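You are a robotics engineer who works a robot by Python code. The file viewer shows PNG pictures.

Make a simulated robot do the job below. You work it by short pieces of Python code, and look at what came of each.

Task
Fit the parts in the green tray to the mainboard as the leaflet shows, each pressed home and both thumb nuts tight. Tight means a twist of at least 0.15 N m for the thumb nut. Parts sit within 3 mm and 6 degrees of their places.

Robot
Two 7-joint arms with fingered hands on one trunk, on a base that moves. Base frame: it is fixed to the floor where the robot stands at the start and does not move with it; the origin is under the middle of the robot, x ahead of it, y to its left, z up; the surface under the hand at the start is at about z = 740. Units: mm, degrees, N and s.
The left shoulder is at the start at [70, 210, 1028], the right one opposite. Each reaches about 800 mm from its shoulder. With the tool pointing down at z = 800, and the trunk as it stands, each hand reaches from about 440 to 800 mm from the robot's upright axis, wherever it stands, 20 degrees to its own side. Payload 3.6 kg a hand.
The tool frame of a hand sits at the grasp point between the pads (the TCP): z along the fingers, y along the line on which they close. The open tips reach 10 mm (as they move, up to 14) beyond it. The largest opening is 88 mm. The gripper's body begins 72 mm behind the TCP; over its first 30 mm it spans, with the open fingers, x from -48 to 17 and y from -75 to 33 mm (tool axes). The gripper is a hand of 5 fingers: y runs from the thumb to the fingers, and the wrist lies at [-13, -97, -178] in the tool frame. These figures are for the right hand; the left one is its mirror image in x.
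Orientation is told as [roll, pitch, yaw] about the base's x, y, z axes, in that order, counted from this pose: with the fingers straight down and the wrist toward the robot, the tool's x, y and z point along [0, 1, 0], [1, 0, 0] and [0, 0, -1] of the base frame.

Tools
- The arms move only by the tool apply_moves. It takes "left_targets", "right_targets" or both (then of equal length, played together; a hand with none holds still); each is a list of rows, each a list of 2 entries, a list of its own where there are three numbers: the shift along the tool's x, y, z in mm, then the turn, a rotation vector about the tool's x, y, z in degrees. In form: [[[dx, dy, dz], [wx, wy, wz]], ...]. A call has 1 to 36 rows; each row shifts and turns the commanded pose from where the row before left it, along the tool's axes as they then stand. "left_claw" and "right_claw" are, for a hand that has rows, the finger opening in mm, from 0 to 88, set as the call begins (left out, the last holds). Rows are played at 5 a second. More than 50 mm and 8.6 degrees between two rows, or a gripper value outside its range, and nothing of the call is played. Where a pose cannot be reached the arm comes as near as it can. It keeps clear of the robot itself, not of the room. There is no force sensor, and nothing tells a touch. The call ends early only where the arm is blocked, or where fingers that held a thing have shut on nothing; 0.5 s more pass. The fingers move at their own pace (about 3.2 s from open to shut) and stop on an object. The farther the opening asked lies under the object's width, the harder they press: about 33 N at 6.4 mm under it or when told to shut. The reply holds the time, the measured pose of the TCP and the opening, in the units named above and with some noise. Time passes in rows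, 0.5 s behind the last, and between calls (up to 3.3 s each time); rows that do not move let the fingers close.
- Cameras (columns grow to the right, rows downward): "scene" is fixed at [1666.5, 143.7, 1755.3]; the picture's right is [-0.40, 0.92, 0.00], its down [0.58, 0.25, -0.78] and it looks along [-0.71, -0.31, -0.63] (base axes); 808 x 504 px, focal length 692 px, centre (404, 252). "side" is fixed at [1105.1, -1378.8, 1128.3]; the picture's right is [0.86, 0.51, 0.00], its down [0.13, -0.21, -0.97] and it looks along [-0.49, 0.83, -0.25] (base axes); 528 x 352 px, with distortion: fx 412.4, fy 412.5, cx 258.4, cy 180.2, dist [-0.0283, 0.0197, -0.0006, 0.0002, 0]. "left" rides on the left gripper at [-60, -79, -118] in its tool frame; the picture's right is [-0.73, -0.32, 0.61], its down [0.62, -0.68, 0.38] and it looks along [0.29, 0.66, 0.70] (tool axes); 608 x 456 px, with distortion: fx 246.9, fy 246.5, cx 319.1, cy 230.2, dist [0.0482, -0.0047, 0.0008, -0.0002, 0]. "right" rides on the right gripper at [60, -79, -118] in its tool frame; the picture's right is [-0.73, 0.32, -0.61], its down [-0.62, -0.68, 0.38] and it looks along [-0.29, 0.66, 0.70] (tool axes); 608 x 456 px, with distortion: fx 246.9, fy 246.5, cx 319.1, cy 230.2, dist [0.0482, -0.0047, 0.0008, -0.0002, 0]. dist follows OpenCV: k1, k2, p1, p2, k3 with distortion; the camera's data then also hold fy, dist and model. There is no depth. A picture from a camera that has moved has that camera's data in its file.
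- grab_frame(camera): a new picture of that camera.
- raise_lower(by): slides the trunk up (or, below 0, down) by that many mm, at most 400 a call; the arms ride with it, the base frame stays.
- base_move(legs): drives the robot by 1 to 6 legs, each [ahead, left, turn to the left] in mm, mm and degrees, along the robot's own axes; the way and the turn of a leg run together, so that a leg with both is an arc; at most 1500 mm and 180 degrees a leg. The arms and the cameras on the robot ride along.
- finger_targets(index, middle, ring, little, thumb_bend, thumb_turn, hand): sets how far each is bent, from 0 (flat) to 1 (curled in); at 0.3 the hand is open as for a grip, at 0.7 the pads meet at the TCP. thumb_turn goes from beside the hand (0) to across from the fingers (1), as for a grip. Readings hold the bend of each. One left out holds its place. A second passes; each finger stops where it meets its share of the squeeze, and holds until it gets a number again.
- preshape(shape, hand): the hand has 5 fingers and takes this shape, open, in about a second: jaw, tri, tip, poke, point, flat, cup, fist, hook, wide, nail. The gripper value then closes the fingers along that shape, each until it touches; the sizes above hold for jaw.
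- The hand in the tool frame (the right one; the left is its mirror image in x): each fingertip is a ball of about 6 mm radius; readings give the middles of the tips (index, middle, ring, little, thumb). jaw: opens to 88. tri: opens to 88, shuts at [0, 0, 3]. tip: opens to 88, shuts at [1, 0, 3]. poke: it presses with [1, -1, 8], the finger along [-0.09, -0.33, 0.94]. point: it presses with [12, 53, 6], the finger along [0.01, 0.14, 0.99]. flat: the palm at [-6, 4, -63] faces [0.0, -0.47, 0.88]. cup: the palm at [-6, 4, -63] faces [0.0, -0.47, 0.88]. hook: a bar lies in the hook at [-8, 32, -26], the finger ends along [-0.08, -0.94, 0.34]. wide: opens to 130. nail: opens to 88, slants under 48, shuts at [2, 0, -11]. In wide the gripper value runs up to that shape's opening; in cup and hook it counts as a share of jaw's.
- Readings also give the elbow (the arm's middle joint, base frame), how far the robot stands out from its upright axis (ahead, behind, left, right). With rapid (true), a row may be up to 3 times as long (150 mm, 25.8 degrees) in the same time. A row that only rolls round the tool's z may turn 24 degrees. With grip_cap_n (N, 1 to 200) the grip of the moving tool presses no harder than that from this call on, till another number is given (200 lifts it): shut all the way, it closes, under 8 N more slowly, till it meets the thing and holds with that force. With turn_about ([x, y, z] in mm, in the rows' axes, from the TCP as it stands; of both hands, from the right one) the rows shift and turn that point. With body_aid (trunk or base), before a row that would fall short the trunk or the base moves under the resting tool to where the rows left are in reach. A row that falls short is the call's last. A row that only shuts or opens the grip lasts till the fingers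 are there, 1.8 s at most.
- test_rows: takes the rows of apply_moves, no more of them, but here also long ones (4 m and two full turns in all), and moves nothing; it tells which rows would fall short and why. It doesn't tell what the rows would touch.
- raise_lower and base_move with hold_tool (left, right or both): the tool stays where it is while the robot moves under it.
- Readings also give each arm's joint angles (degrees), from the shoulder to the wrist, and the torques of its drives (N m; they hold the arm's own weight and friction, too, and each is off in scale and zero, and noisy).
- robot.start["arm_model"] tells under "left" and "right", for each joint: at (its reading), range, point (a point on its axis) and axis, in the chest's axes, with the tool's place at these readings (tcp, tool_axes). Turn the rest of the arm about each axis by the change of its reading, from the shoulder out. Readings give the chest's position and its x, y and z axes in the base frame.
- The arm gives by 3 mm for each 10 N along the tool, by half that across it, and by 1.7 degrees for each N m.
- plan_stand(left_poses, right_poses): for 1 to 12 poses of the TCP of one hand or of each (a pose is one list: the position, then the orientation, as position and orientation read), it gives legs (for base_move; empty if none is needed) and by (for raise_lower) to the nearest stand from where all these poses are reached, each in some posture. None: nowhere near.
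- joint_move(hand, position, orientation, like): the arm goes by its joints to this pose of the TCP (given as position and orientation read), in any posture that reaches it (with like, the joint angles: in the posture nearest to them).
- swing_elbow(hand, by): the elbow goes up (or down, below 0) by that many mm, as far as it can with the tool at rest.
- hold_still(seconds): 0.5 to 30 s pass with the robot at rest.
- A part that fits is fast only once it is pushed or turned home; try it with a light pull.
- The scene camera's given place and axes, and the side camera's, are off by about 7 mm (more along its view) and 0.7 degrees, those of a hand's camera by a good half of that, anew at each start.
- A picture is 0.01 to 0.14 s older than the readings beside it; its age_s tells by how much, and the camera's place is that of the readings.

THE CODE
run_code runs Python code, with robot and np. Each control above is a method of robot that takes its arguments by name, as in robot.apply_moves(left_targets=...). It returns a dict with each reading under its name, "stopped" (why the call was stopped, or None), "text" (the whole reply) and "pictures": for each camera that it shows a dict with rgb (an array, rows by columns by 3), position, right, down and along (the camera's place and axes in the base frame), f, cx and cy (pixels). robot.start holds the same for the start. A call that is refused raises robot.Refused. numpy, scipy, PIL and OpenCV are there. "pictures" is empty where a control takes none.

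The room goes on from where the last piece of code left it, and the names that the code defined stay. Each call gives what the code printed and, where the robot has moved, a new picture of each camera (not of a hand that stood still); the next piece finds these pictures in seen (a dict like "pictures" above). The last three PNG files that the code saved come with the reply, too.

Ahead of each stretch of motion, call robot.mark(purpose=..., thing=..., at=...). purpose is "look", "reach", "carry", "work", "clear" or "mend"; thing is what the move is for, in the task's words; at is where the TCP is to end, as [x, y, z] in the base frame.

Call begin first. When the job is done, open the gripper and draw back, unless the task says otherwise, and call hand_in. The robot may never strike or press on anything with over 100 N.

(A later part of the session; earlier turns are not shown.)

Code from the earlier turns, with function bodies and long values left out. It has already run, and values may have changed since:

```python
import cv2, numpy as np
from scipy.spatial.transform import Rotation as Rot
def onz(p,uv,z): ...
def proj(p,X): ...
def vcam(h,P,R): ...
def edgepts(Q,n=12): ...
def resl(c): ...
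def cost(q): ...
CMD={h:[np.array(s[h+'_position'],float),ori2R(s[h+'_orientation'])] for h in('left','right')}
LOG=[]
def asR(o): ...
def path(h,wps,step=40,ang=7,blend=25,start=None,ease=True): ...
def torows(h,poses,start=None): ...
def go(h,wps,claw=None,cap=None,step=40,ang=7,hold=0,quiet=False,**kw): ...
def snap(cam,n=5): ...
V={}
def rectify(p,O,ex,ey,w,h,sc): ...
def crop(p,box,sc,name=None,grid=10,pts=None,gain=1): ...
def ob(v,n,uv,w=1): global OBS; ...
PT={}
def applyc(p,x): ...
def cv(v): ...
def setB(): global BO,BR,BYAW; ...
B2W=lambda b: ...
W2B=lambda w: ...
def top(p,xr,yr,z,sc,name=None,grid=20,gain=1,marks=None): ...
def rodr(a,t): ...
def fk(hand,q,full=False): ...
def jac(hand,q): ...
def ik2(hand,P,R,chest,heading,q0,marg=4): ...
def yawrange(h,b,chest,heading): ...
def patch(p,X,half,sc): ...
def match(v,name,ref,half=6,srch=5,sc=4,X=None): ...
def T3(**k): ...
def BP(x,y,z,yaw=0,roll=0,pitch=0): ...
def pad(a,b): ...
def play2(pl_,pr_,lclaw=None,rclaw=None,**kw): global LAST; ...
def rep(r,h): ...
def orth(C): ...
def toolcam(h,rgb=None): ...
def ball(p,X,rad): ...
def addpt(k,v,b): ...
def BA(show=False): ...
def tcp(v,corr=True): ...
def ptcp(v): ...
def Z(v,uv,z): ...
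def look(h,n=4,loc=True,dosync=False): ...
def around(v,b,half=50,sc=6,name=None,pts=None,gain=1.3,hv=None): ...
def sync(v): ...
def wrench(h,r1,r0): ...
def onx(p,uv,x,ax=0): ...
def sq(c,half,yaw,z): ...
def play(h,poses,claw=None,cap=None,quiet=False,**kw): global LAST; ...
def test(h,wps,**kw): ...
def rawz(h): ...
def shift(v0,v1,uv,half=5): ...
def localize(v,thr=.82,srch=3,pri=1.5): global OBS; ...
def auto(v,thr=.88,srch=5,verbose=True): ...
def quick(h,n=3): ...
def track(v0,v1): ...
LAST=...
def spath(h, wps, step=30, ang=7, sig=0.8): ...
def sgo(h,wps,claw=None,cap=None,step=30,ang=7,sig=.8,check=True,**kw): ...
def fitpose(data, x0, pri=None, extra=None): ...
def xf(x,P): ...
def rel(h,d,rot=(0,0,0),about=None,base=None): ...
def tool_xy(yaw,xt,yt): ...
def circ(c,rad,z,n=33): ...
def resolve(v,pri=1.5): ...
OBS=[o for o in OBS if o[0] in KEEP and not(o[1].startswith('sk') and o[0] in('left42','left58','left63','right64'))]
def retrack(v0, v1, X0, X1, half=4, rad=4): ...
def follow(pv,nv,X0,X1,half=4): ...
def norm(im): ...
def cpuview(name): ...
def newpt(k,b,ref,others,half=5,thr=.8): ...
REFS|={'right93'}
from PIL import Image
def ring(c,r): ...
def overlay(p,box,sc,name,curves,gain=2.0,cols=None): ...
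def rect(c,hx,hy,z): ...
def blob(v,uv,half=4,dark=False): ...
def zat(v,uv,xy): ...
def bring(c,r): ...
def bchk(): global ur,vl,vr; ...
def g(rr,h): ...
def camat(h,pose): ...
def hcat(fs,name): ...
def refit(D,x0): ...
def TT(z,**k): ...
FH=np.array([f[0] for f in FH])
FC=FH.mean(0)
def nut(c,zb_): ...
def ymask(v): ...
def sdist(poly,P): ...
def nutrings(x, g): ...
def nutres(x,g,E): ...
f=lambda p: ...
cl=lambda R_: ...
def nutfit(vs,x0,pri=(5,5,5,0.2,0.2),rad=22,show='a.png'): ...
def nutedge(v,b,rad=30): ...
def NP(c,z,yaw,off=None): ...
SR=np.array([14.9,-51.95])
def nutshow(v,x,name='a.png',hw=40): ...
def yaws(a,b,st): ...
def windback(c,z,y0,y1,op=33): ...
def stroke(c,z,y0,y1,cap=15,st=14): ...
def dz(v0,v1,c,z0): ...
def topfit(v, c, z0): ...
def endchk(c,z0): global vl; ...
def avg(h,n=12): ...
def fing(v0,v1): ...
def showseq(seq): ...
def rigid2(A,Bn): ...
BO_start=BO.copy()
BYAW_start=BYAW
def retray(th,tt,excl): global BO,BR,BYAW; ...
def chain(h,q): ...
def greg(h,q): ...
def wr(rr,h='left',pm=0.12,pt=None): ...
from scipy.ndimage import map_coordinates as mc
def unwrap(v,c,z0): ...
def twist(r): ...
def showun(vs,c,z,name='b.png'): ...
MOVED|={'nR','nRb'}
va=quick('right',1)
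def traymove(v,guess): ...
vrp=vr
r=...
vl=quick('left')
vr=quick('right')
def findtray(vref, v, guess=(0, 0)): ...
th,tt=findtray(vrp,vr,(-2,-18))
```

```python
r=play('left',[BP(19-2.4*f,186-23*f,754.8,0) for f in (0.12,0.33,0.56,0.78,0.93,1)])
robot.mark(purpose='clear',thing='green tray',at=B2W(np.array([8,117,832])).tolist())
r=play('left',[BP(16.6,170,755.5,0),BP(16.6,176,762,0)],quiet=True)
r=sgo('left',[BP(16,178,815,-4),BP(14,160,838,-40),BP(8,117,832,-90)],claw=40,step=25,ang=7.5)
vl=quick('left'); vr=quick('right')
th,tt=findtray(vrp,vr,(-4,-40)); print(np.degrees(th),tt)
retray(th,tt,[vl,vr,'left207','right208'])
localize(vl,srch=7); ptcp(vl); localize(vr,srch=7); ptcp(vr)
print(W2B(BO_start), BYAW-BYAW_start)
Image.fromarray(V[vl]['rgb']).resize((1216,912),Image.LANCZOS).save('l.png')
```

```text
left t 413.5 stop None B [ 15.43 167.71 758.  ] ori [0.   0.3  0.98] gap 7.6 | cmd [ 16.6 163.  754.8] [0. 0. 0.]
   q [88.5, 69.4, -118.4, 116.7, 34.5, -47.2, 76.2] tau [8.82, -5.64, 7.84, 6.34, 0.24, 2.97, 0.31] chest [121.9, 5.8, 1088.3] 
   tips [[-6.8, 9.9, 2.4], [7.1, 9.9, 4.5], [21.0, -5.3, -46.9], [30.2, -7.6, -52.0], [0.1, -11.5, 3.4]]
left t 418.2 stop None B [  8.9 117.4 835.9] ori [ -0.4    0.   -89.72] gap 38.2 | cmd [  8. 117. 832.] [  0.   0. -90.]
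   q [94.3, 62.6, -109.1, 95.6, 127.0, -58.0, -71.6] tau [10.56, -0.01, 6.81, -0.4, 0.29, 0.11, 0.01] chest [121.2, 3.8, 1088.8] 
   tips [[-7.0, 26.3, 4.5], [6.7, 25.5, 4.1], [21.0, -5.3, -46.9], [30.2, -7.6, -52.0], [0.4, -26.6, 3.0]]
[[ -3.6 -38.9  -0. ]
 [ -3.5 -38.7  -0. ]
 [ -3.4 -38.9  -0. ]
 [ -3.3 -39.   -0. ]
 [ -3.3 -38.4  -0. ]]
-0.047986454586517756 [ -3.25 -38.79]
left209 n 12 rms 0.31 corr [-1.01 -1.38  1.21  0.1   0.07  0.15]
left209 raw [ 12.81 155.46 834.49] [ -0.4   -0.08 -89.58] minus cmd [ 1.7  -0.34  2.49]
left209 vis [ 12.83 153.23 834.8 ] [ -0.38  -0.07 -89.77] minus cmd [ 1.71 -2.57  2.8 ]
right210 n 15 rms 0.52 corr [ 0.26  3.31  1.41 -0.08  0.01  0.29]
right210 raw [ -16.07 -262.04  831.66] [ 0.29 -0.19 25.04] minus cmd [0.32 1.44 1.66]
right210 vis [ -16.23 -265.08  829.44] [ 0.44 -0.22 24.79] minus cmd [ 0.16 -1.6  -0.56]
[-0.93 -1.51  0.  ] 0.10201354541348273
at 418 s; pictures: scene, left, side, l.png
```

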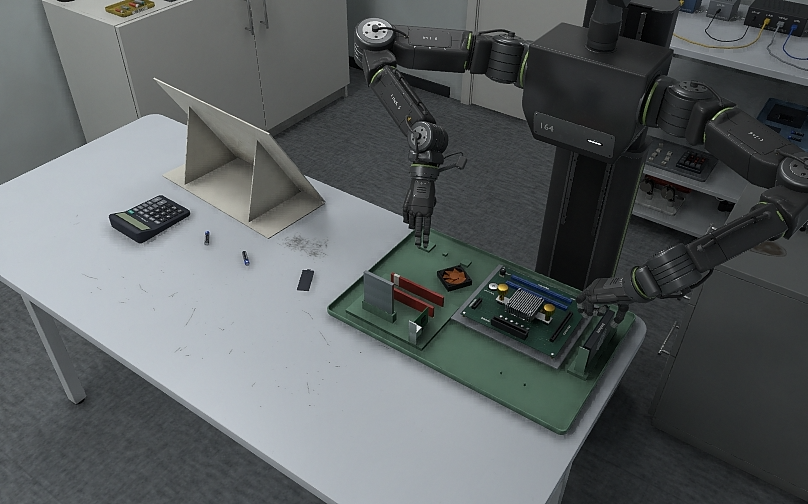

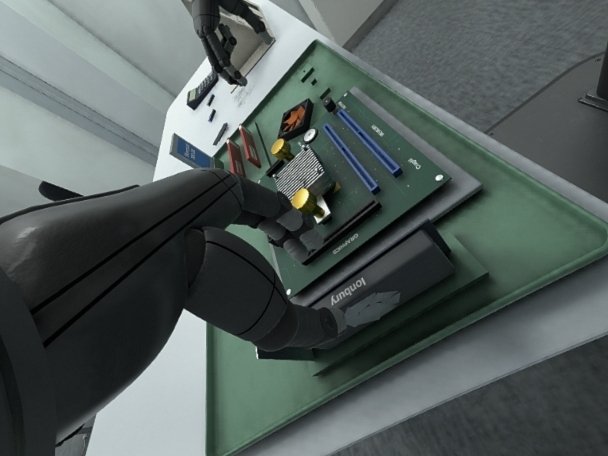

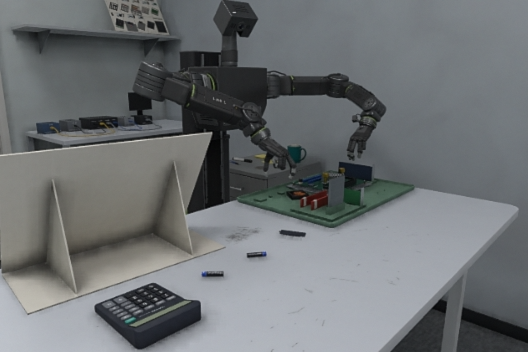

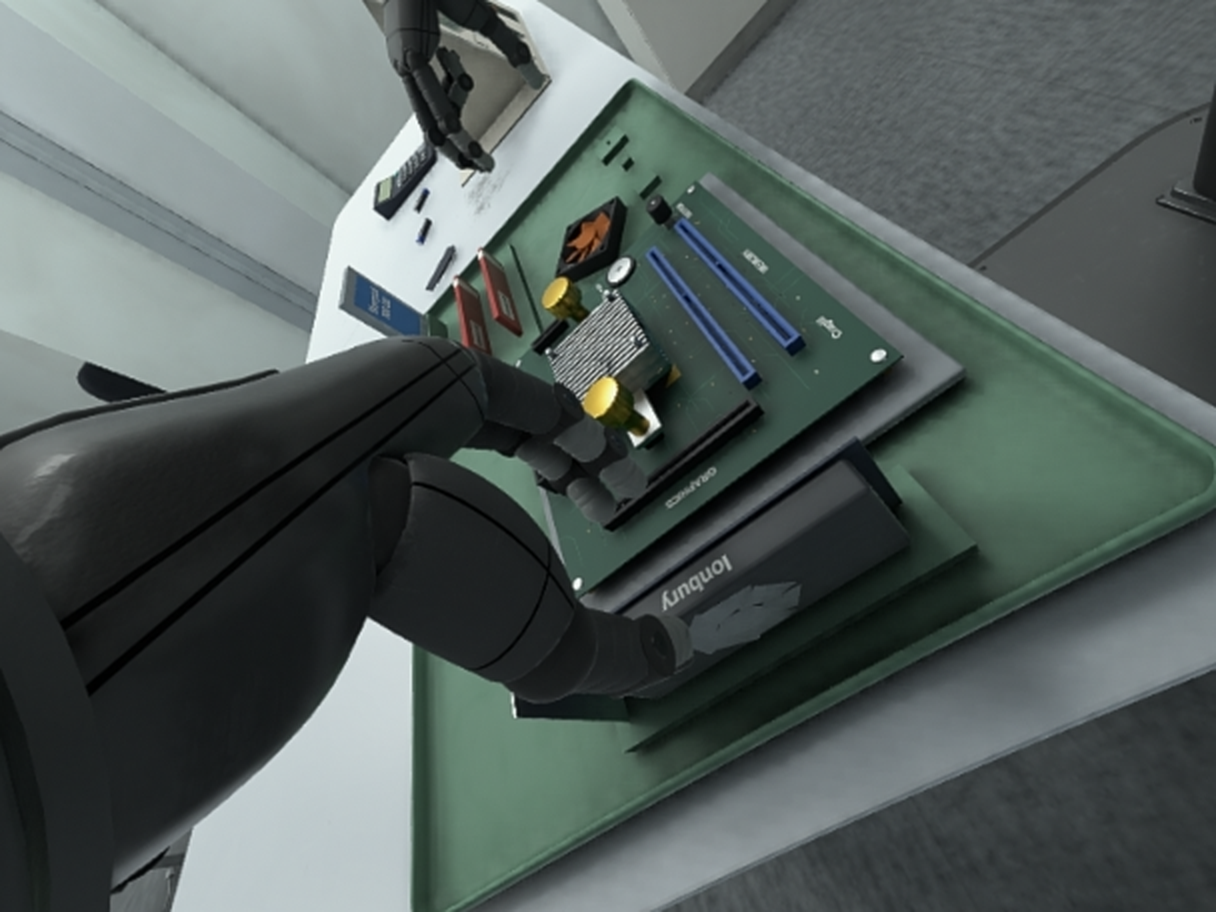

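```python
retray(np.radians(0.22),(-0.5,1.5),['left209','right210'])
for v in ['left209','right210']:
    localize(v,srch=7); ptcp(v)
print(BO,BYAW)
for c in ['scene','left','right']:
    p=robot.grab_frame(camera=c)['pictures'][c]
    im=Image.fromarray(p['rgb']); im=im.resize((im.width*2,im.height*2),Image.LANCZOS); im.save(c+'_now.png')
```

```text
left209 n 13 rms 0.34 corr [-0.05 -0.91  0.26  0.07  0.08  0.03]
left209 raw [ 13.91 153.91 834.49] [ -0.4   -0.08 -89.8 ] minus cmd [ 1.7  -0.35  2.49]
left209 vis [ 13.21 153.02 834.63] [ -0.46  -0.07 -89.89] minus cmd [ 1.   -1.24  2.63]
right210 n 17 rms 0.55 corr [-0.17  1.49  1.47 -0.06 -0.01  0.06]
right210 raw [ -16.58 -263.48  831.66] [ 0.29 -0.19 24.82] minus cmd [0.33 1.44 1.66]
right210 vis [ -16.28 -264.75  829.88] [ 0.31 -0.15 24.75] minus cmd [ 0.63  0.17 -0.12]
[595.11  -9.55   0.  ] -12.005357211419067
at 418 s; pictures: scene_now.png, left_now.png, right_now.png
```

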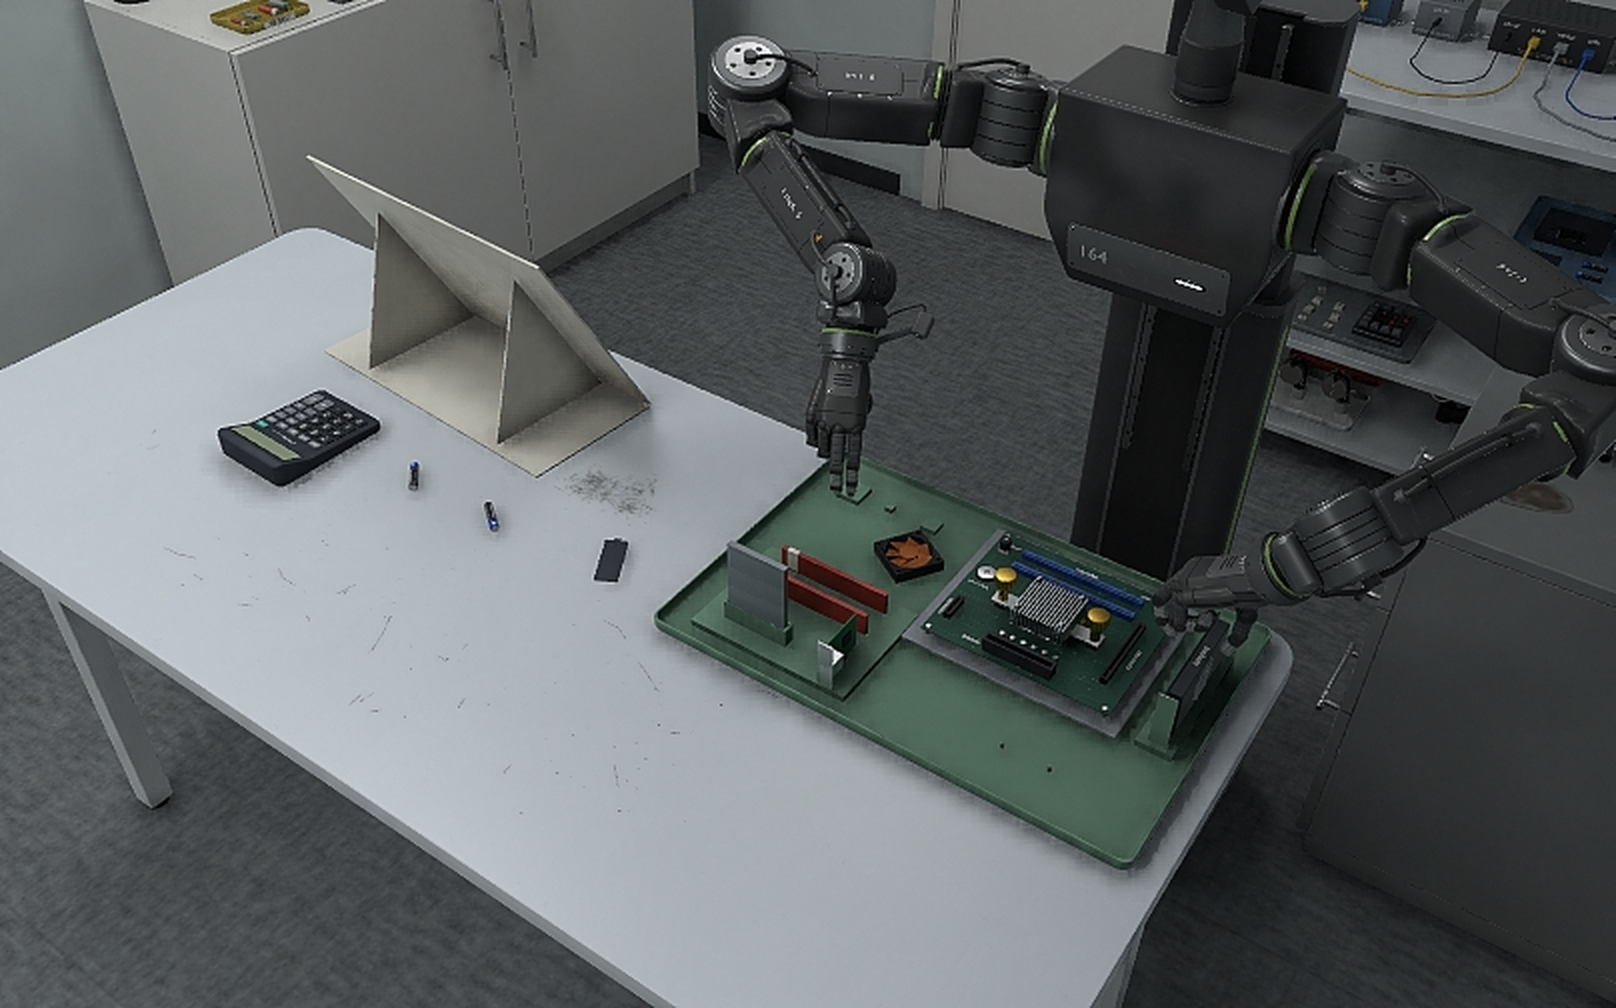

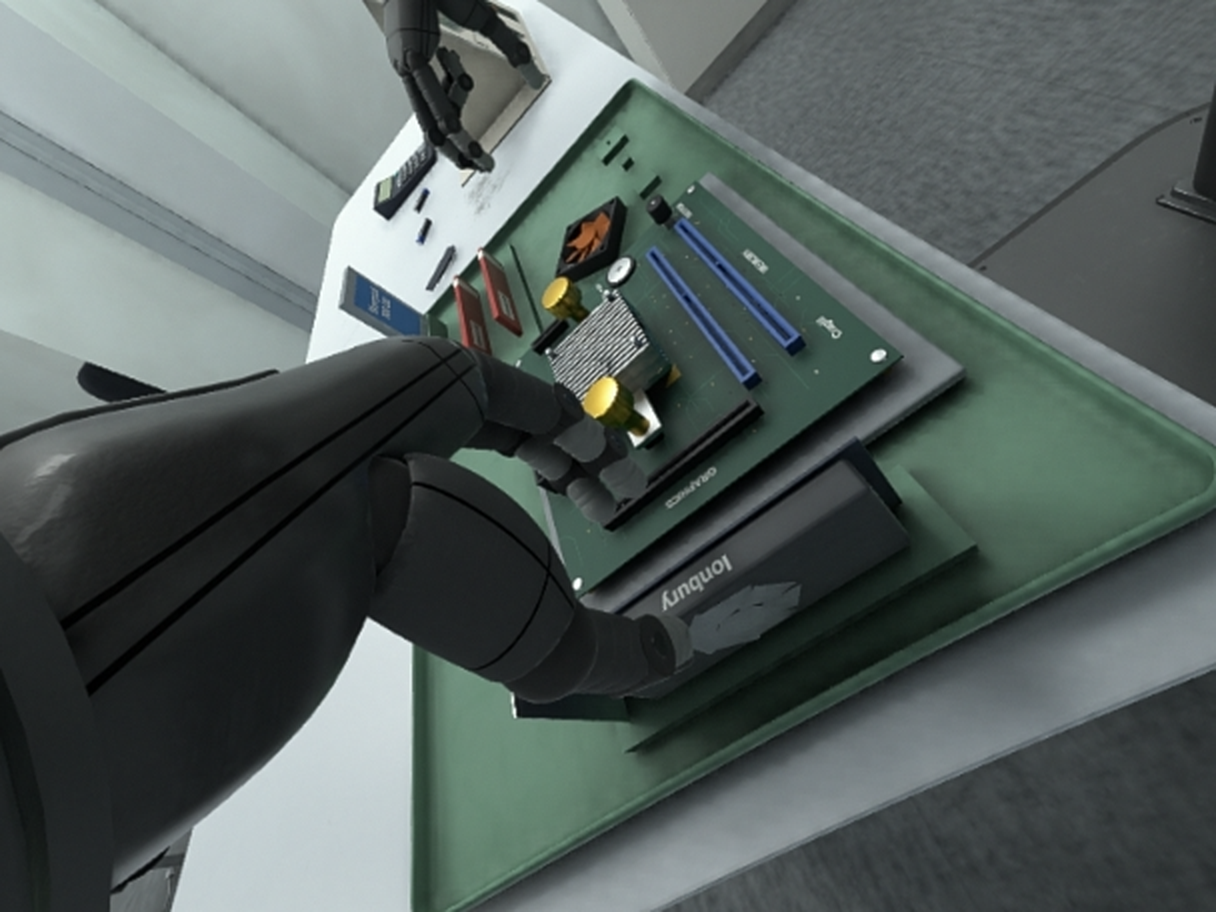

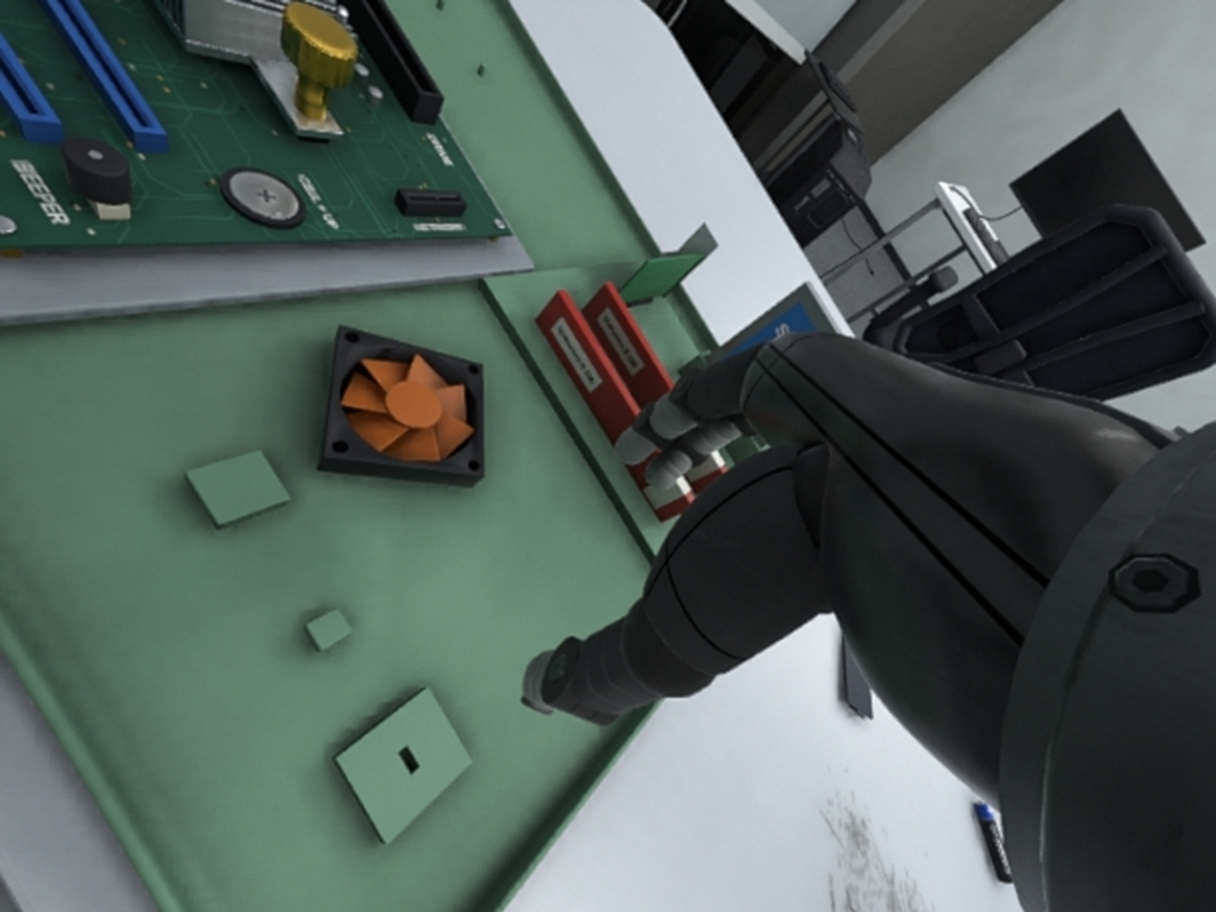

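```python
for v in ['left209','right210']:
    for o in OBS:
        if o[0]==v: print(v,o[1],W2B(PT[o[1]]).round(1),(proj(cv(v),PT[o[1]])-o[2]).round(2),round(o[3],2))
print({k:W2B(PT[k]).round(1).tolist() for k in PT if k not in MOVED})
print(FH, FC)
```

```text
left209 scFL [ 85.8  99.1 764.4] [-0.14  0.09] 1
left209 scNR [-86.1 -98.7 764.4] [ 0.07 -0.17] 1
left209 scNL [-85.7  98.6 764.4] [-0.6  -0.22] 1
left209 f6 [ 14.7  94.5 763.5] [0.43 0.16] 1
left209 g2 [  1.4 -96.5 763.5] [0.04 0.08] 1
left209 g4 [-74.3 -95.3 763.5] [0.02 0.26] 1
left209 g6 [-26.  -38.2 763.4] [0.01 0.1 ] 1
left209 h3 [ -3.   94.3 763.5] [0.09 0.21] 1
left209 d6 [-30.  -23.1 763.5] [-0.05  0.02] 1
left209 d7 [-25.   23.9 763.5] [-0.02 -0.08] 1
left209 d9 [-26.   50.4 763.5] [-0.15 -0.14] 1
left209 d12 [-55.  -11.1 763.5] [ 0.08 -0.07] 1
left209 fan0 [  26.4 -169.5  757.7] [ 0.34 -0.73] 1
right210 scFR [ 86.1 -99.  764.3] [0.43 0.15] 1
right210 c1 [ 55.7 -30.  769. ] [ 0.11 -0.14] 1
right210 c2 [ 55.9 -17.9 769. ] [0.2  0.17] 1
right210 f7 [ 78.3 -58.1 763.6] [0.45 0.33] 1
right210 g1 [  1.4 -80.7 763.5] [0.08 0.58] 1
right210 g2 [  1.4 -96.5 763.5] [0.15 0.48] 1
right210 g4 [-74.3 -95.3 763.5] [-0.77  0.44] 1
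right210 g6 [-26.  -38.2 763.4] [-0.24 -0.09] 1
right210 g7 [ 78.2 -47.5 763.5] [0.34 0.19] 1
right210 d0 [ 52.9 -77.1 763.5] [0.43 0.17] 1
right210 d3 [  1.5 -55.2 763.4] [0.16 0.08] 1
right210 d4 [-13.  -36.6 763.5] [-0.13 -0.08] 1
right210 pA [ -85.  -275.1  750.2] [ 0.21 -0.  ] 1
right210 pB [ -85.5 -305.1  750.2] [-0.05 -0.35] 1
right210 fan1 [   0.5 -210.7  757.7] [-0.18 -0.79] 1
{'scFR': [86.1, -99.0, 764.3], 'scFL': [85.8, 99.1, 764.4], 'scNR': [-86.1, -98.7, 764.4], 'scNL': [-85.7, 98.6, 764.4], 'c1': [55.7, -30.0, 769.0], 'c2': [55.9, -17.9, 769.0], 'c3': [55.7, -5.9, 769.0], 'c4': [55.8, 6.0, 769.0], 'c5': [55.9, 17.8, 768.9], 'c6': [55.7, 30.1, 768.9], 'cellc': [-18.9, -88.1, 763.8], 'lfTN': [74.5, -611.2, 1005.5], 'lfBN': [-74.9, -598.4, 744.6], 'lfTF': [37.3, -1030.3, 1006.1], 'lfbase': [116.5, -616.1, 741.2], 'f0': [60.9, 62.2, 763.5], 'f1': [34.8, 41.3, 763.5], 'f2': [41.3, 27.4, 763.5], 'f4': [34.3, -48.3, 763.5], 'f5': [54.3, -77.1, 763.4], 'f6': [14.7, 94.5, 763.5], 'f7': [78.3, -58.1, 763.6], 'f8': [70.8, 74.1, 763.5], 'g0': [-11.1, 26.5, 763.5], 'g1': [1.4, -80.7, 763.5], 'g2': [1.4, -96.5, 763.5], 'g3': [-74.3, -80.4, 763.6], 'g4': [-74.3, -95.3, 763.5], 'g5': [-22.1, 1.6, 763.5], 'g6': [-26.0, -38.2, 763.4], 'g7': [78.2, -47.5, 763.5], 'h3': [-3.0, 94.3, 763.5], 'd0': [52.9, -77.1, 763.5], 'd1': [48.9, -19.5, 763.5], 'd2': [13.0, -39.7, 763.4], 'd3': [1.5, -55.2, 763.4], 'd4': [-13.0, -36.6, 763.5], 'd5': [-11.0, -17.1, 763.4], 'd6': [-30.0, -23.1, 763.5], 'd7': [-25.0, 23.9, 763.5], 'd8': [-5.5, 46.4, 763.5], 'd9': [-26.0, 50.4, 763.5], 'd10': [34.0, 62.9, 763.5], 'd11': [-33.0, 0.4, 763.5], 'd12': [-55.0, -11.1, 763.5], 'd13': [84.9, -46.6, 763.5], 'pA': [-85.0, -275.1, 750.2], 'pB': [-85.5, -305.1, 750.2], 'fan0': [26.4, -169.5, 757.7], 'fan1':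 [0.5, -210.7, 757.7], 'fan2': [-40.5, -185.0, 757.5], 'fan3': [-14.9, -143.8, 757.7]}
[[  26.42 -169.52  757.67]
 [   0.49 -210.75  757.65]
 [ -40.55 -184.98  757.54]
 [ -14.89 -143.77  757.74]] [  -7.13 -177.25  757.65]
at 418 s; pictures: none, as the robot has not moved
```

```python
for v in ['left209','right210']:
    localize(v,srch=7,pri=5); ptcp(v)
    print([(o[1],(proj(cv(v),PT[o[1]])-o[2]).round(1).tolist()) for o in OBS if o[0]==v])
def fanrect(c,yaw,h=29):
    R=Rot.from_euler('z',yaw,degrees=True).as_matrix()[:2,:2]
    return np.array([c[:2]+R@np.array(p) for p in [(h,h),(h,-h),(-h,-h),(-h,h),(h,h)]])
top('right210',(-60,50),(-232,-122),757.65,8,'a.png',gain=1.6,marks=[fanrect(FC,-32.1)]+[f[:2] for f in FH])
pins=[(14.6+a*24.4,b*24.3) for a in(1,-1) for b in(1,-1)]
top('left209',(-35,65),(-70,70),798,7,'b.png',gain=1.2,marks=pins)
```

```text
left209 n 13 rms 0.33 corr [-0.64 -0.67  0.41  0.11  0.21 -0.02]
left209 raw [ 13.91 153.91 834.49] [ -0.4   -0.08 -89.8 ] minus cmd [ 1.7  -0.35  2.49]
left209 vis [ 13.49 152.92 834.6 ] [ -0.59  -0.04 -89.93] minus cmd [ 1.28 -1.34  2.6 ]
[('scFL', [-0.2, 0.1]), ('scNR', [0.1, -0.1]), ('scNL', [-0.4, -0.2]), ('f6', [0.5, 0.1]), ('g2', [-0.0, 0.1]), ('g4', [-0.0, 0.3]), ('g6', [-0.0, 0.1]), ('h3', [0.2, 0.2]), ('d6', [-0.1, 0.0]), ('d7', [0.0, -0.1]), ('d9', [-0.1, -0.1]), ('d12', [0.1, -0.0]), ('fan0', [0.2, -0.8])]
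right210 n 15 rms 0.47 corr [-0.08  2.21  1.84  0.04 -0.07  0.15]
right210 raw [ -16.58 -263.48  831.66] [ 0.29 -0.19 24.82] minus cmd [0.33 1.44 1.66]
right210 vis [ -16.2  -265.05  829.35] [ 0.45 -0.22 24.77] minus cmd [ 0.71 -0.13 -0.65]
[('scFR', [0.4, 0.0]), ('c1', [0.0, -0.2]), ('c2', [0.1, 0.2]), ('f7', [0.4, 0.3]), ('g1', [-0.0, 0.4]), ('g2', [0.1, 0.3]), ('g6', [-0.3, -0.2]), ('g7', [0.3, 0.2]), ('d0', [0.4, 0.1]), ('d3', [0.1, -0.0]), ('d4', [-0.2, -0.1]), ('pA', [0.1, -0.1]), ('pB', [-0.0, -0.2])]
at 418 s; pictures: a.png, b.png
```

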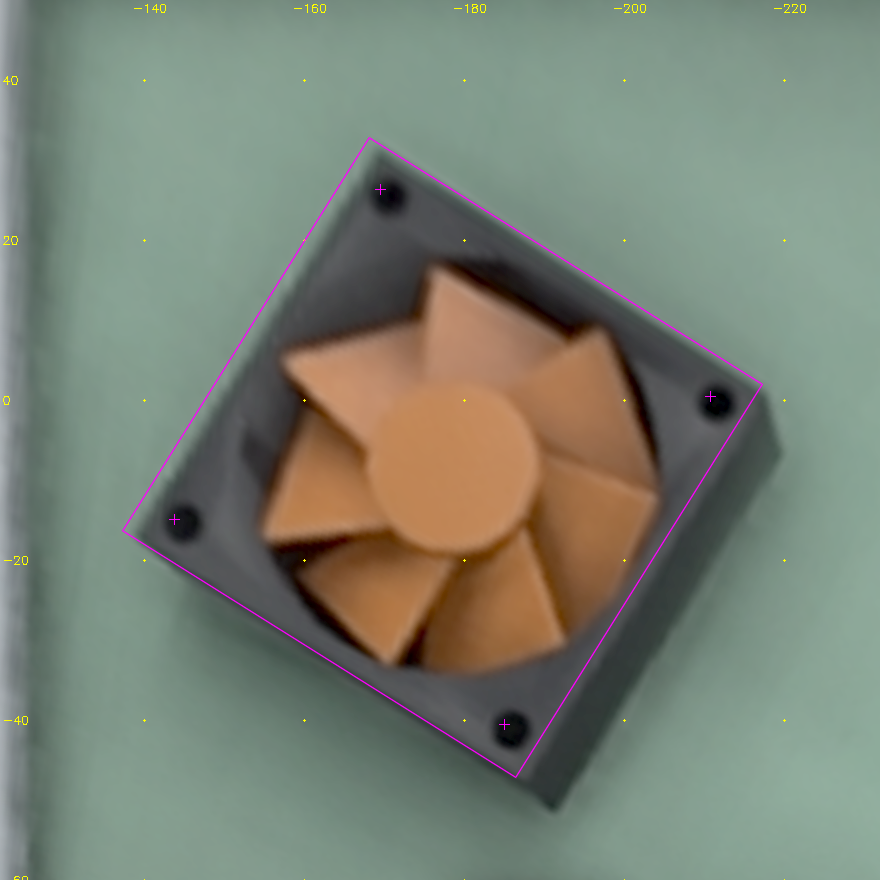

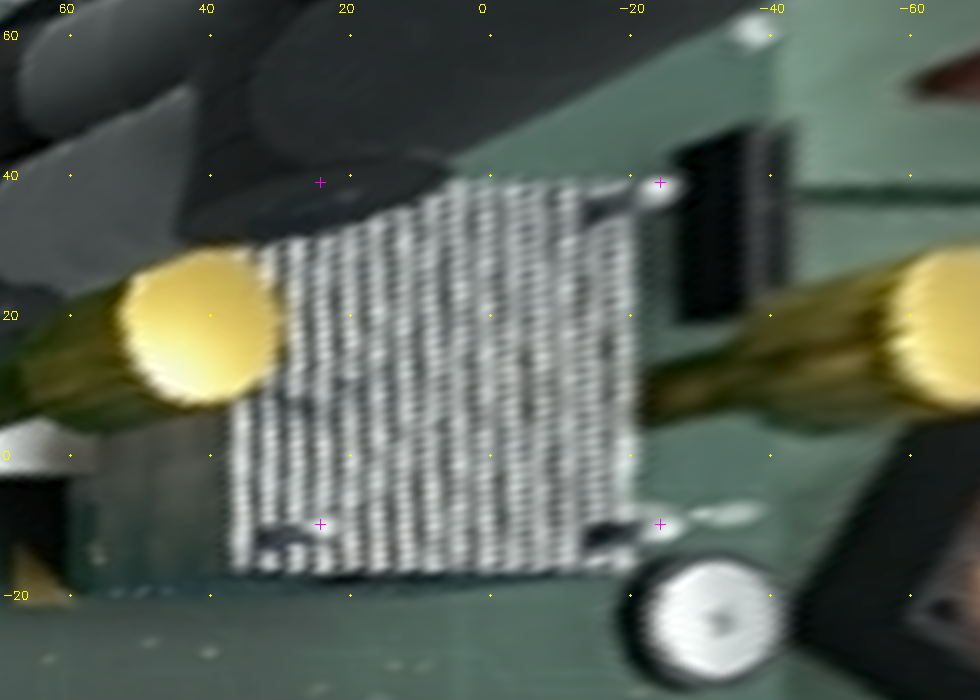

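```python
MOVED|={'fan0','fan1','fan2','fan3'}
for v in ['left209','right210']:
    localize(v,srch=7,pri=3); ptcp(v); REFS.add(v)
print(LAST['right_fingertips'],LAST['right_opening'] if 'right_opening' in LAST else [k for k in LAST])
last=None
for i,(h,r,c) in enumerate(LOG):
    k=[k for k in r if k.startswith(h) and ('open' in k or 'claw' in k)]
    o=r[k[0]]
    if 50<o<80: print(i,h,round(o,1),W2B(c[0]).round(0),r[h+'_fingertips'])
top('right210',(-110,90),(-280,-100),748,4,'a.png',gain=1.3)
```

```text
left209 n 12 rms 0.26 corr [-0.31 -1.    0.24  0.04  0.14 -0.01]
left209 raw [ 13.91 153.91 834.49] [ -0.4   -0.08 -89.8 ] minus cmd [ 1.7  -0.35  2.49]
left209 vis [ 13.25 153.   834.71] [ -0.52  -0.03 -89.87] minus cmd [ 1.04 -1.25  2.71]
right210 n 16 rms 0.45 corr [ 0.07  2.8   1.97  0.13 -0.13  0.2 ]
right210 raw [ -16.58 -263.48  831.66] [ 0.29 -0.19 24.82] minus cmd [0.33 1.44 1.66]
right210 vis [ -16.22 -265.34  829.08] [ 0.55 -0.26 24.8 ] minus cmd [ 0.69 -0.42 -0.92]
[[7.0, 39.2, 3.4], [-7.7, 39.9, 3.1], [-20.8, -6.0, -46.6], [-30.6, -6.4, -51.9], [0.0, -39.8, 1.7]] ['stopped', 'text', 't', 'left_position', 'left_orientation', 'left_finger_gap', 'left_shape', 'left_bend', 'left_fingertips', 'left_joint angles', 'left_joint torques', 'left_elbow', 'right_position', 'right_orientation', 'right_finger_gap', 'right_shape', 'right_bend', 'right_fingertips', 'right_joint angles', 'right_joint torques', 'right_elbow', "left joints allow a turn about the tool's z of", 'trunk travel left (down, up)', 'robot x, y, heading', 'stands out', 'chest position', 'chest axes', 'pictures']
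Traceback (most recent call last):
  File "code181", line 8, in <module>
    o=r[k[0]]
        ~^^^
IndexError: list index out of range
at 418 s; pictures: none, as the robot has not moved
```

```python
M0=set(MOVED); MOVED|={'pA','pB'}
REFS.discard('right210')
v='right210'; localize(v,srch=7,pri=5); ptcp(v)
print([(o[1],(proj(cv(v),PT[o[1]])-o[2]).round(1).tolist()) for o in OBS if o[0]==v])
for k in ['pA','pB','fan0','fan1','fan2','fan3']:
    refs=[o[0] for o in OBS if o[1]==k and o[0]!=v and o[0] in REFS]
    for ref in refs:
        m=match(v,k,ref,half=6,srch=7)
        if m and m[1]>.8: print(k,ref,round(m[1],2),(Z(v,m[0],PT[k][2])-W2B(PT[k])).round(2))
for i,(h,r,c) in enumerate(LOG):
    o=r[h+'_finger_gap']
    if 50<o<80: print(i,h,r[h+'_shape'],round(o,1),W2B(c[0]).round(0),r[h+'_fingertips'])
top('right210',(-110,110),(-320,-60),748,4,'a.png',gain=1.3);
```

```text
right210 n 14 rms 0.28 corr [ 1.03  2.7   0.7   0.01 -0.11  0.07]
right210 raw [ -16.58 -263.48  831.66] [ 0.29 -0.19 24.82] minus cmd [0.33 1.44 1.66]
right210 vis [ -16.61 -266.11  830.57] [ 0.42 -0.15 24.82] minus cmd [ 0.3  -1.19  0.57]
[('scFR', [-0.0, -0.2]), ('c1', [-0.1, -0.1]), ('c2', [0.0, 0.3]), ('f7', [0.1, 0.2]), ('g1', [-0.1, 0.2]), ('g2', [-0.1, 0.0]), ('g3', [0.4, 0.6]), ('g4', [-0.2, -0.3]), ('g6', [0.1, -0.1]), ('g7', [0.0, 0.1]), ('d0', [0.1, -0.1]), ('d3', [0.1, -0.1]), ('d4', [0.1, -0.1]), ('d6', [-0.3, -0.2])]
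pA right93 0.8 [-0.37 -1.16  0.  ]
pA right205 0.98 [-0.36 -1.35  0.  ]
pB right98 0.93 [-0.31 -1.37  0.  ]
pB right205 0.98 [-0.32 -1.7   0.  ]
fan0 right98 0.99 [-0.41 -1.94  0.  ]
fan0 right174 1.0 [-0.36 -1.89  0.  ]
fan1 right98 0.98 [-0.32 -1.72  0.  ]
fan1 right174 0.99 [-0.28 -1.76  0.  ]
fan1 right205 0.98 [-0.27 -1.68  0.  ]
fan2 right98 0.86 [-0.35 -1.7   0.  ]
fan3 right98 0.98 [-0.19 -1.75  0.  ]
89 right tri 75.3 [166. -63. 788.] [[6.6, 42.7, 2.5], [-6.7, 43.1, 3.1], [-21.3, -5.9, -46.6], [-30.5, -6.7, -51.0], [0.3, -44.4, 2.7]]
90 right tri 68.3 [167. -65. 759.] [[7.7, 39.7, 3.6], [-7.0, 39.0, 3.1], [-21.7, -5.6, -46.2], [-30.5, -6.7, -51.0], [-0.5, -40.3, 3.4]]
91 right tri 50.8 [167. -65. 759.] [[7.4, 32.0, 3.2], [-8.0, 31.8, 3.2], [-21.4, -5.6, -54.2], [-30.9, -5.6, -58.8], [-0.1, -33.2, 3.1]]
92 right tri 50.8 [167. -65. 787.] [[7.4, 32.0, 3.2], [-8.0, 31.8, 3.2], [-21.4, -5.6, -54.2], [-30.9, -5.6, -58.8], [-0.1, -33.2, 3.1]]
93 right tri 51.1 [ 14.  -4. 800.] [[7.4, 32.0, 3.2], [-8.0, 31.8, 3.2], [-21.4, -5.6, -54.2], [-30.9, -5.6, -58.8], [-0.1, -33.2, 3.1]]
94 right tri 51.1 [ 15.  -4. 789.] [[7.4, 32.0, 3.2], [-8.0, 31.8, 3.2], [-21.4, -5.6, -54.2], [-30.9, -5.6, -58.8], [-0.1, -33.2, 3.1]]
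95 right tri 51.1 [ 15.  -4. 785.] [[7.4, 32.0, 3.2], [-8.0, 31.8, 3.2], [-21.4, -5.6, -54.2], [-30.9, -5.6, -58.8], [-0.1, -33.2, 3.1]]
100 right tri 65.8 [ 15.  -4. 777.] [[7.0, 39.2, 3.4], [-6.8, 40.6, 3.3], [-20.8, -6.0, -46.6], [-30.5, -6.8, -53.4], [0.0, -39.8, 1.7]]
101 right tri 65.4 [ -17. -265.  830.] [[7.0, 39.2, 3.4], [-7.7, 39.9, 3.1], [-20.8, -6.0, -46.6], [-30.6, -6.4, -51.9], [0.0, -39.8, 1.7]]
at 418 s; pictures: a.png
```

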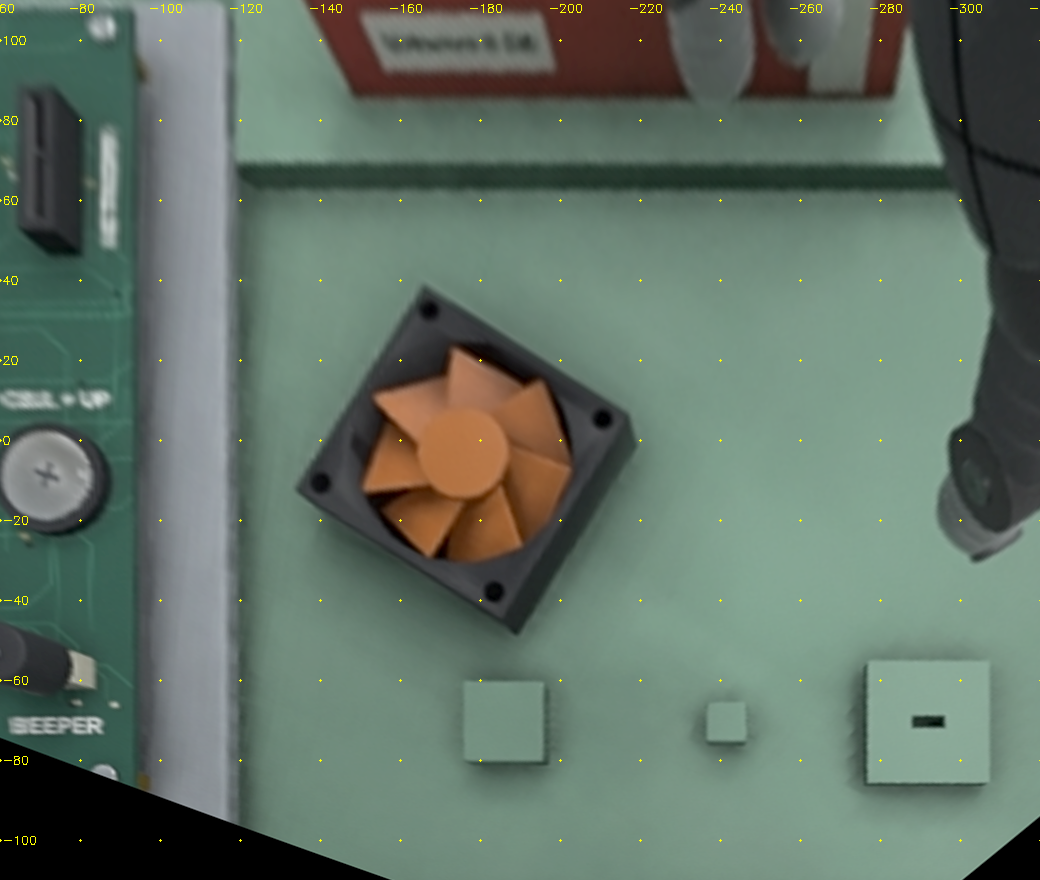

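```python
TOFF=np.array([-.33,-1.7,0]); REFS.add('right210')
sync('right210'); sync('left209')
FC2=FC+TOFF; print(FC2)
robot.mark(purpose='reach',thing='fan',at=B2W(np.array([FC2[0],FC2[1],756.5])).tolist())
sgo('right',[BP(FC2[0],FC2[1],800,-32.1),BP(FC2[0],FC2[1],775,-32.1)],claw=72,cap=20)
v=look('right')
top(v,(-60,50),(-232,-122),757.65,8,'a.png',gain=1.6,marks=[fanrect(FC2,-32.1,28.3)]+[(f+TOFF)[:2] for f in FH]);
```

```text
[  -7.46 -178.95  757.65]
right t 421.6 stop None B [  -8.35 -176.65  775.4 ] ori [ -0.2   -0.1  -32.09] gap 71.2 | cmd [  -7.46 -178.95  775.  ] [  0.    0.  -32.1]
   q [102.6, 16.6, -130.0, 116.1, 56.1, -78.9, 140.7] tau [12.35, 0.61, 4.17, 0.84, -0.25, -0.34, 0.09] chest [122.2, 4.1, 1088.5] 
   tips [[6.3, 41.5, 2.5], [-7.8, 41.9, 2.3], [-20.8, -6.0, -46.6], [-30.6, -6.4, -51.9], [0.1, -43.3, 1.8]]
right211 n 3 rms 0.08 corr [ 1.53  2.29  1.56 -0.05  0.05 -0.  ]
right211 raw [  -7.07 -176.59  776.63] [ -0.05  -0.2  -32.  ] minus cmd [0.39 2.36 1.63]
right211 vis [  -8.84 -179.22  775.66] [ -0.11  -0.19 -32.05] minus cmd [-1.38 -0.27  0.66]
at 422 s; pictures: scene, right, side, a.png
```

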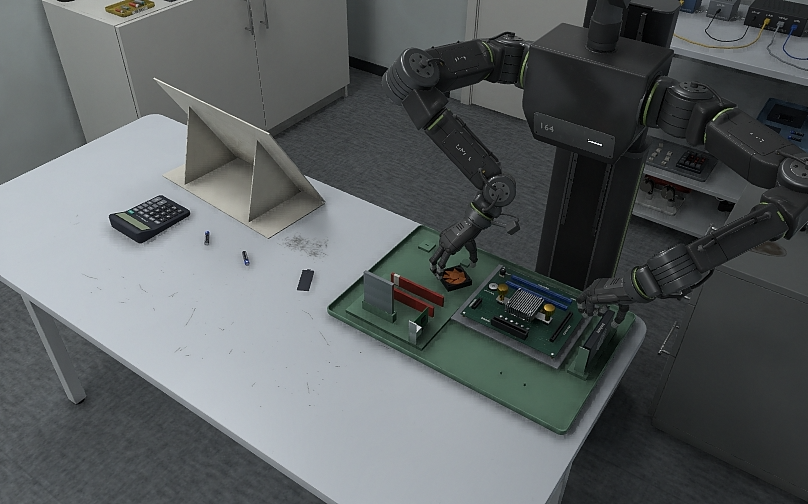

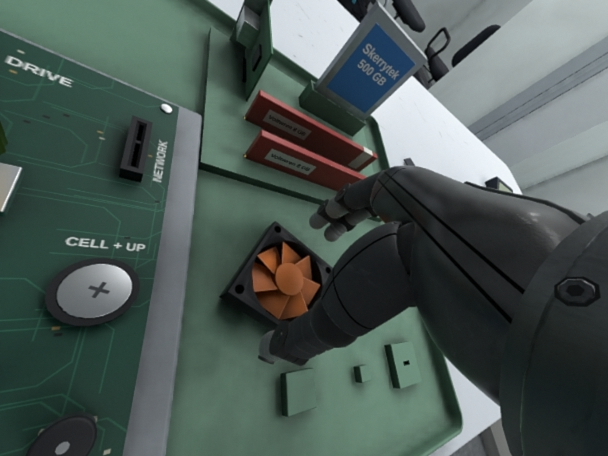

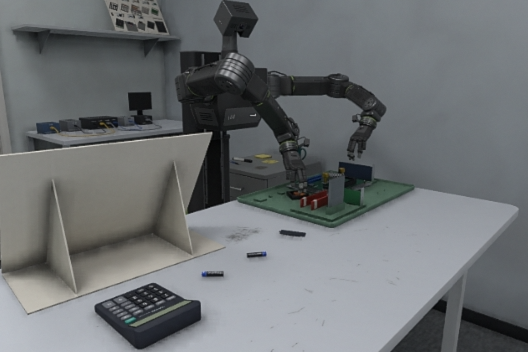

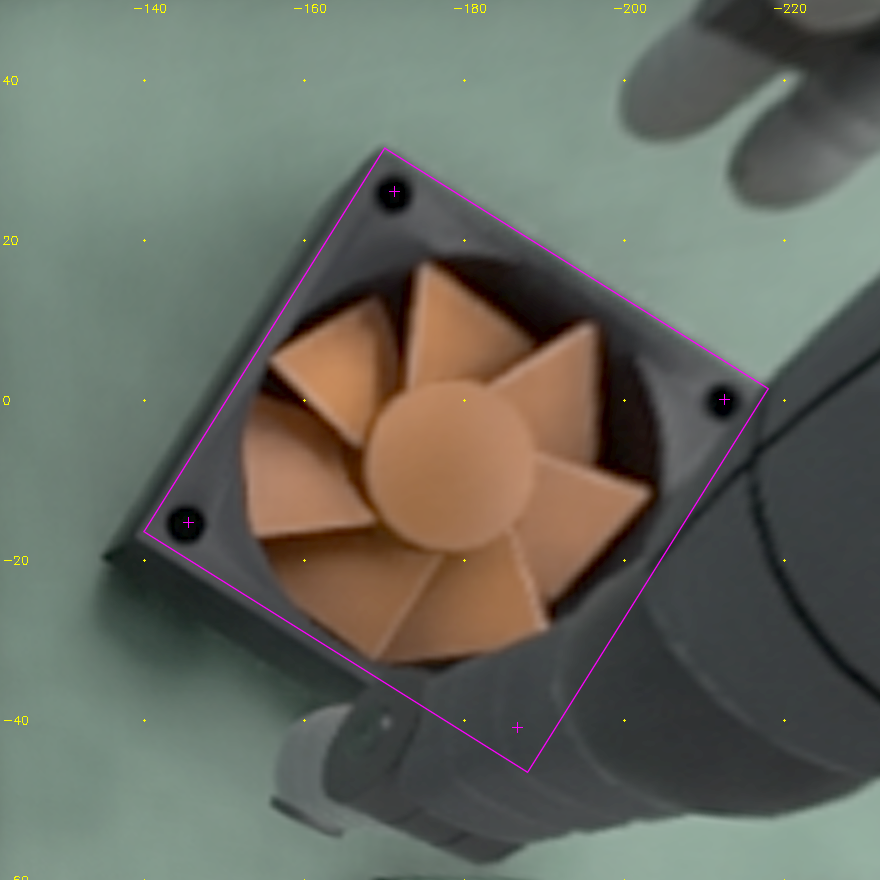

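```python
REFS.add('right211')
sgo('right',[rel('right',(1.8,0,-6)),rel('right',(1.8,0,-19.2))],step=12)
play('right',[CMD['right']]*7,claw=45,cap=22)
robot.mark(purpose='carry',thing='fan',at=B2W(np.array([14.6,0,804.5])).tolist())
sgo('right',[rel('right',(0,0,30))],step=12)
v=look('right'); w=quick('left')
crop(V[v],(200,160,400,370),5,'a.png',gain=1.5);
```

```text
right t 422.9 stop None B [  -4.67 -177.61  755.9 ] ori [ -0.2   -0.1  -32.09] gap 71.2 | cmd [  -5.66 -178.95  755.8 ] [  0.    0.  -32.1]
   q [102.3, 13.6, -134.2, 113.7, 55.4, -75.1, 143.3] tau [12.42, -0.31, 4.0, 0.4, -0.26, -0.44, 0.13] chest [121.0, 4.0, 1089.3] 
   tips [[6.3, 41.5, 2.5], [-7.8, 41.9, 2.3], [-20.8, -6.0, -46.6], [-30.6, -6.4, -51.9], [0.1, -43.3, 1.8]]
right t 425.3 stop None B [  -4.67 -177.61  755.9 ] ori [ -0.2   -0.1  -32.09] gap 48.9 | cmd [  -5.66 -178.95  755.8 ] [  0.    0.  -32.1]
   q [102.3, 13.7, -134.2, 113.7, 55.3, -75.1, 143.4] tau [12.87, -0.13, 3.95, 0.68, -0.16, -0.41, 0.08] chest [121.0, 4.0, 1089.3] 
   tips [[6.0, 32.0, 3.1], [-6.8, 32.0, 2.9], [-21.1, -4.0, -55.2], [-30.9, -5.0, -58.7], [-0.7, -33.2, 3.7]]
right t 426.8 stop None B [  -6.37 -177.77  786.4 ] ori [ -0.2   -0.1  -32.09] gap 48.5 | cmd [  -5.66 -178.95  785.8 ] [  0.    0.  -32.1]
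   q [107.8, 14.0, -133.7, 116.5, 59.7, -74.7, 142.3] tau [13.13, -0.1, 3.86, -0.01, -0.12, -0.38, 0.08] chest [121.0, 4.0, 1088.8] 
   tips [[6.0, 32.0, 3.1], [-8.2, 32.1, 2.5], [-21.1, -4.0, -55.2], [-30.9, -5.0, -58.7], [0.1, -32.7, 2.0]]
right212 n 3 rms 0.11 corr [ 0.95  1.35  2.64 -0.07  0.05  0.  ]
right212 raw [  -5.78 -177.33  787.6 ] [ -0.13  -0.12 -31.97] minus cmd [-0.12  1.62  1.8 ]
right212 vis [  -6.25 -179.98  785.86] [ -0.18  -0.1  -32.04] minus cmd [-0.59 -1.03  0.06]
at 427 s; pictures: scene, right, side, a.png
```

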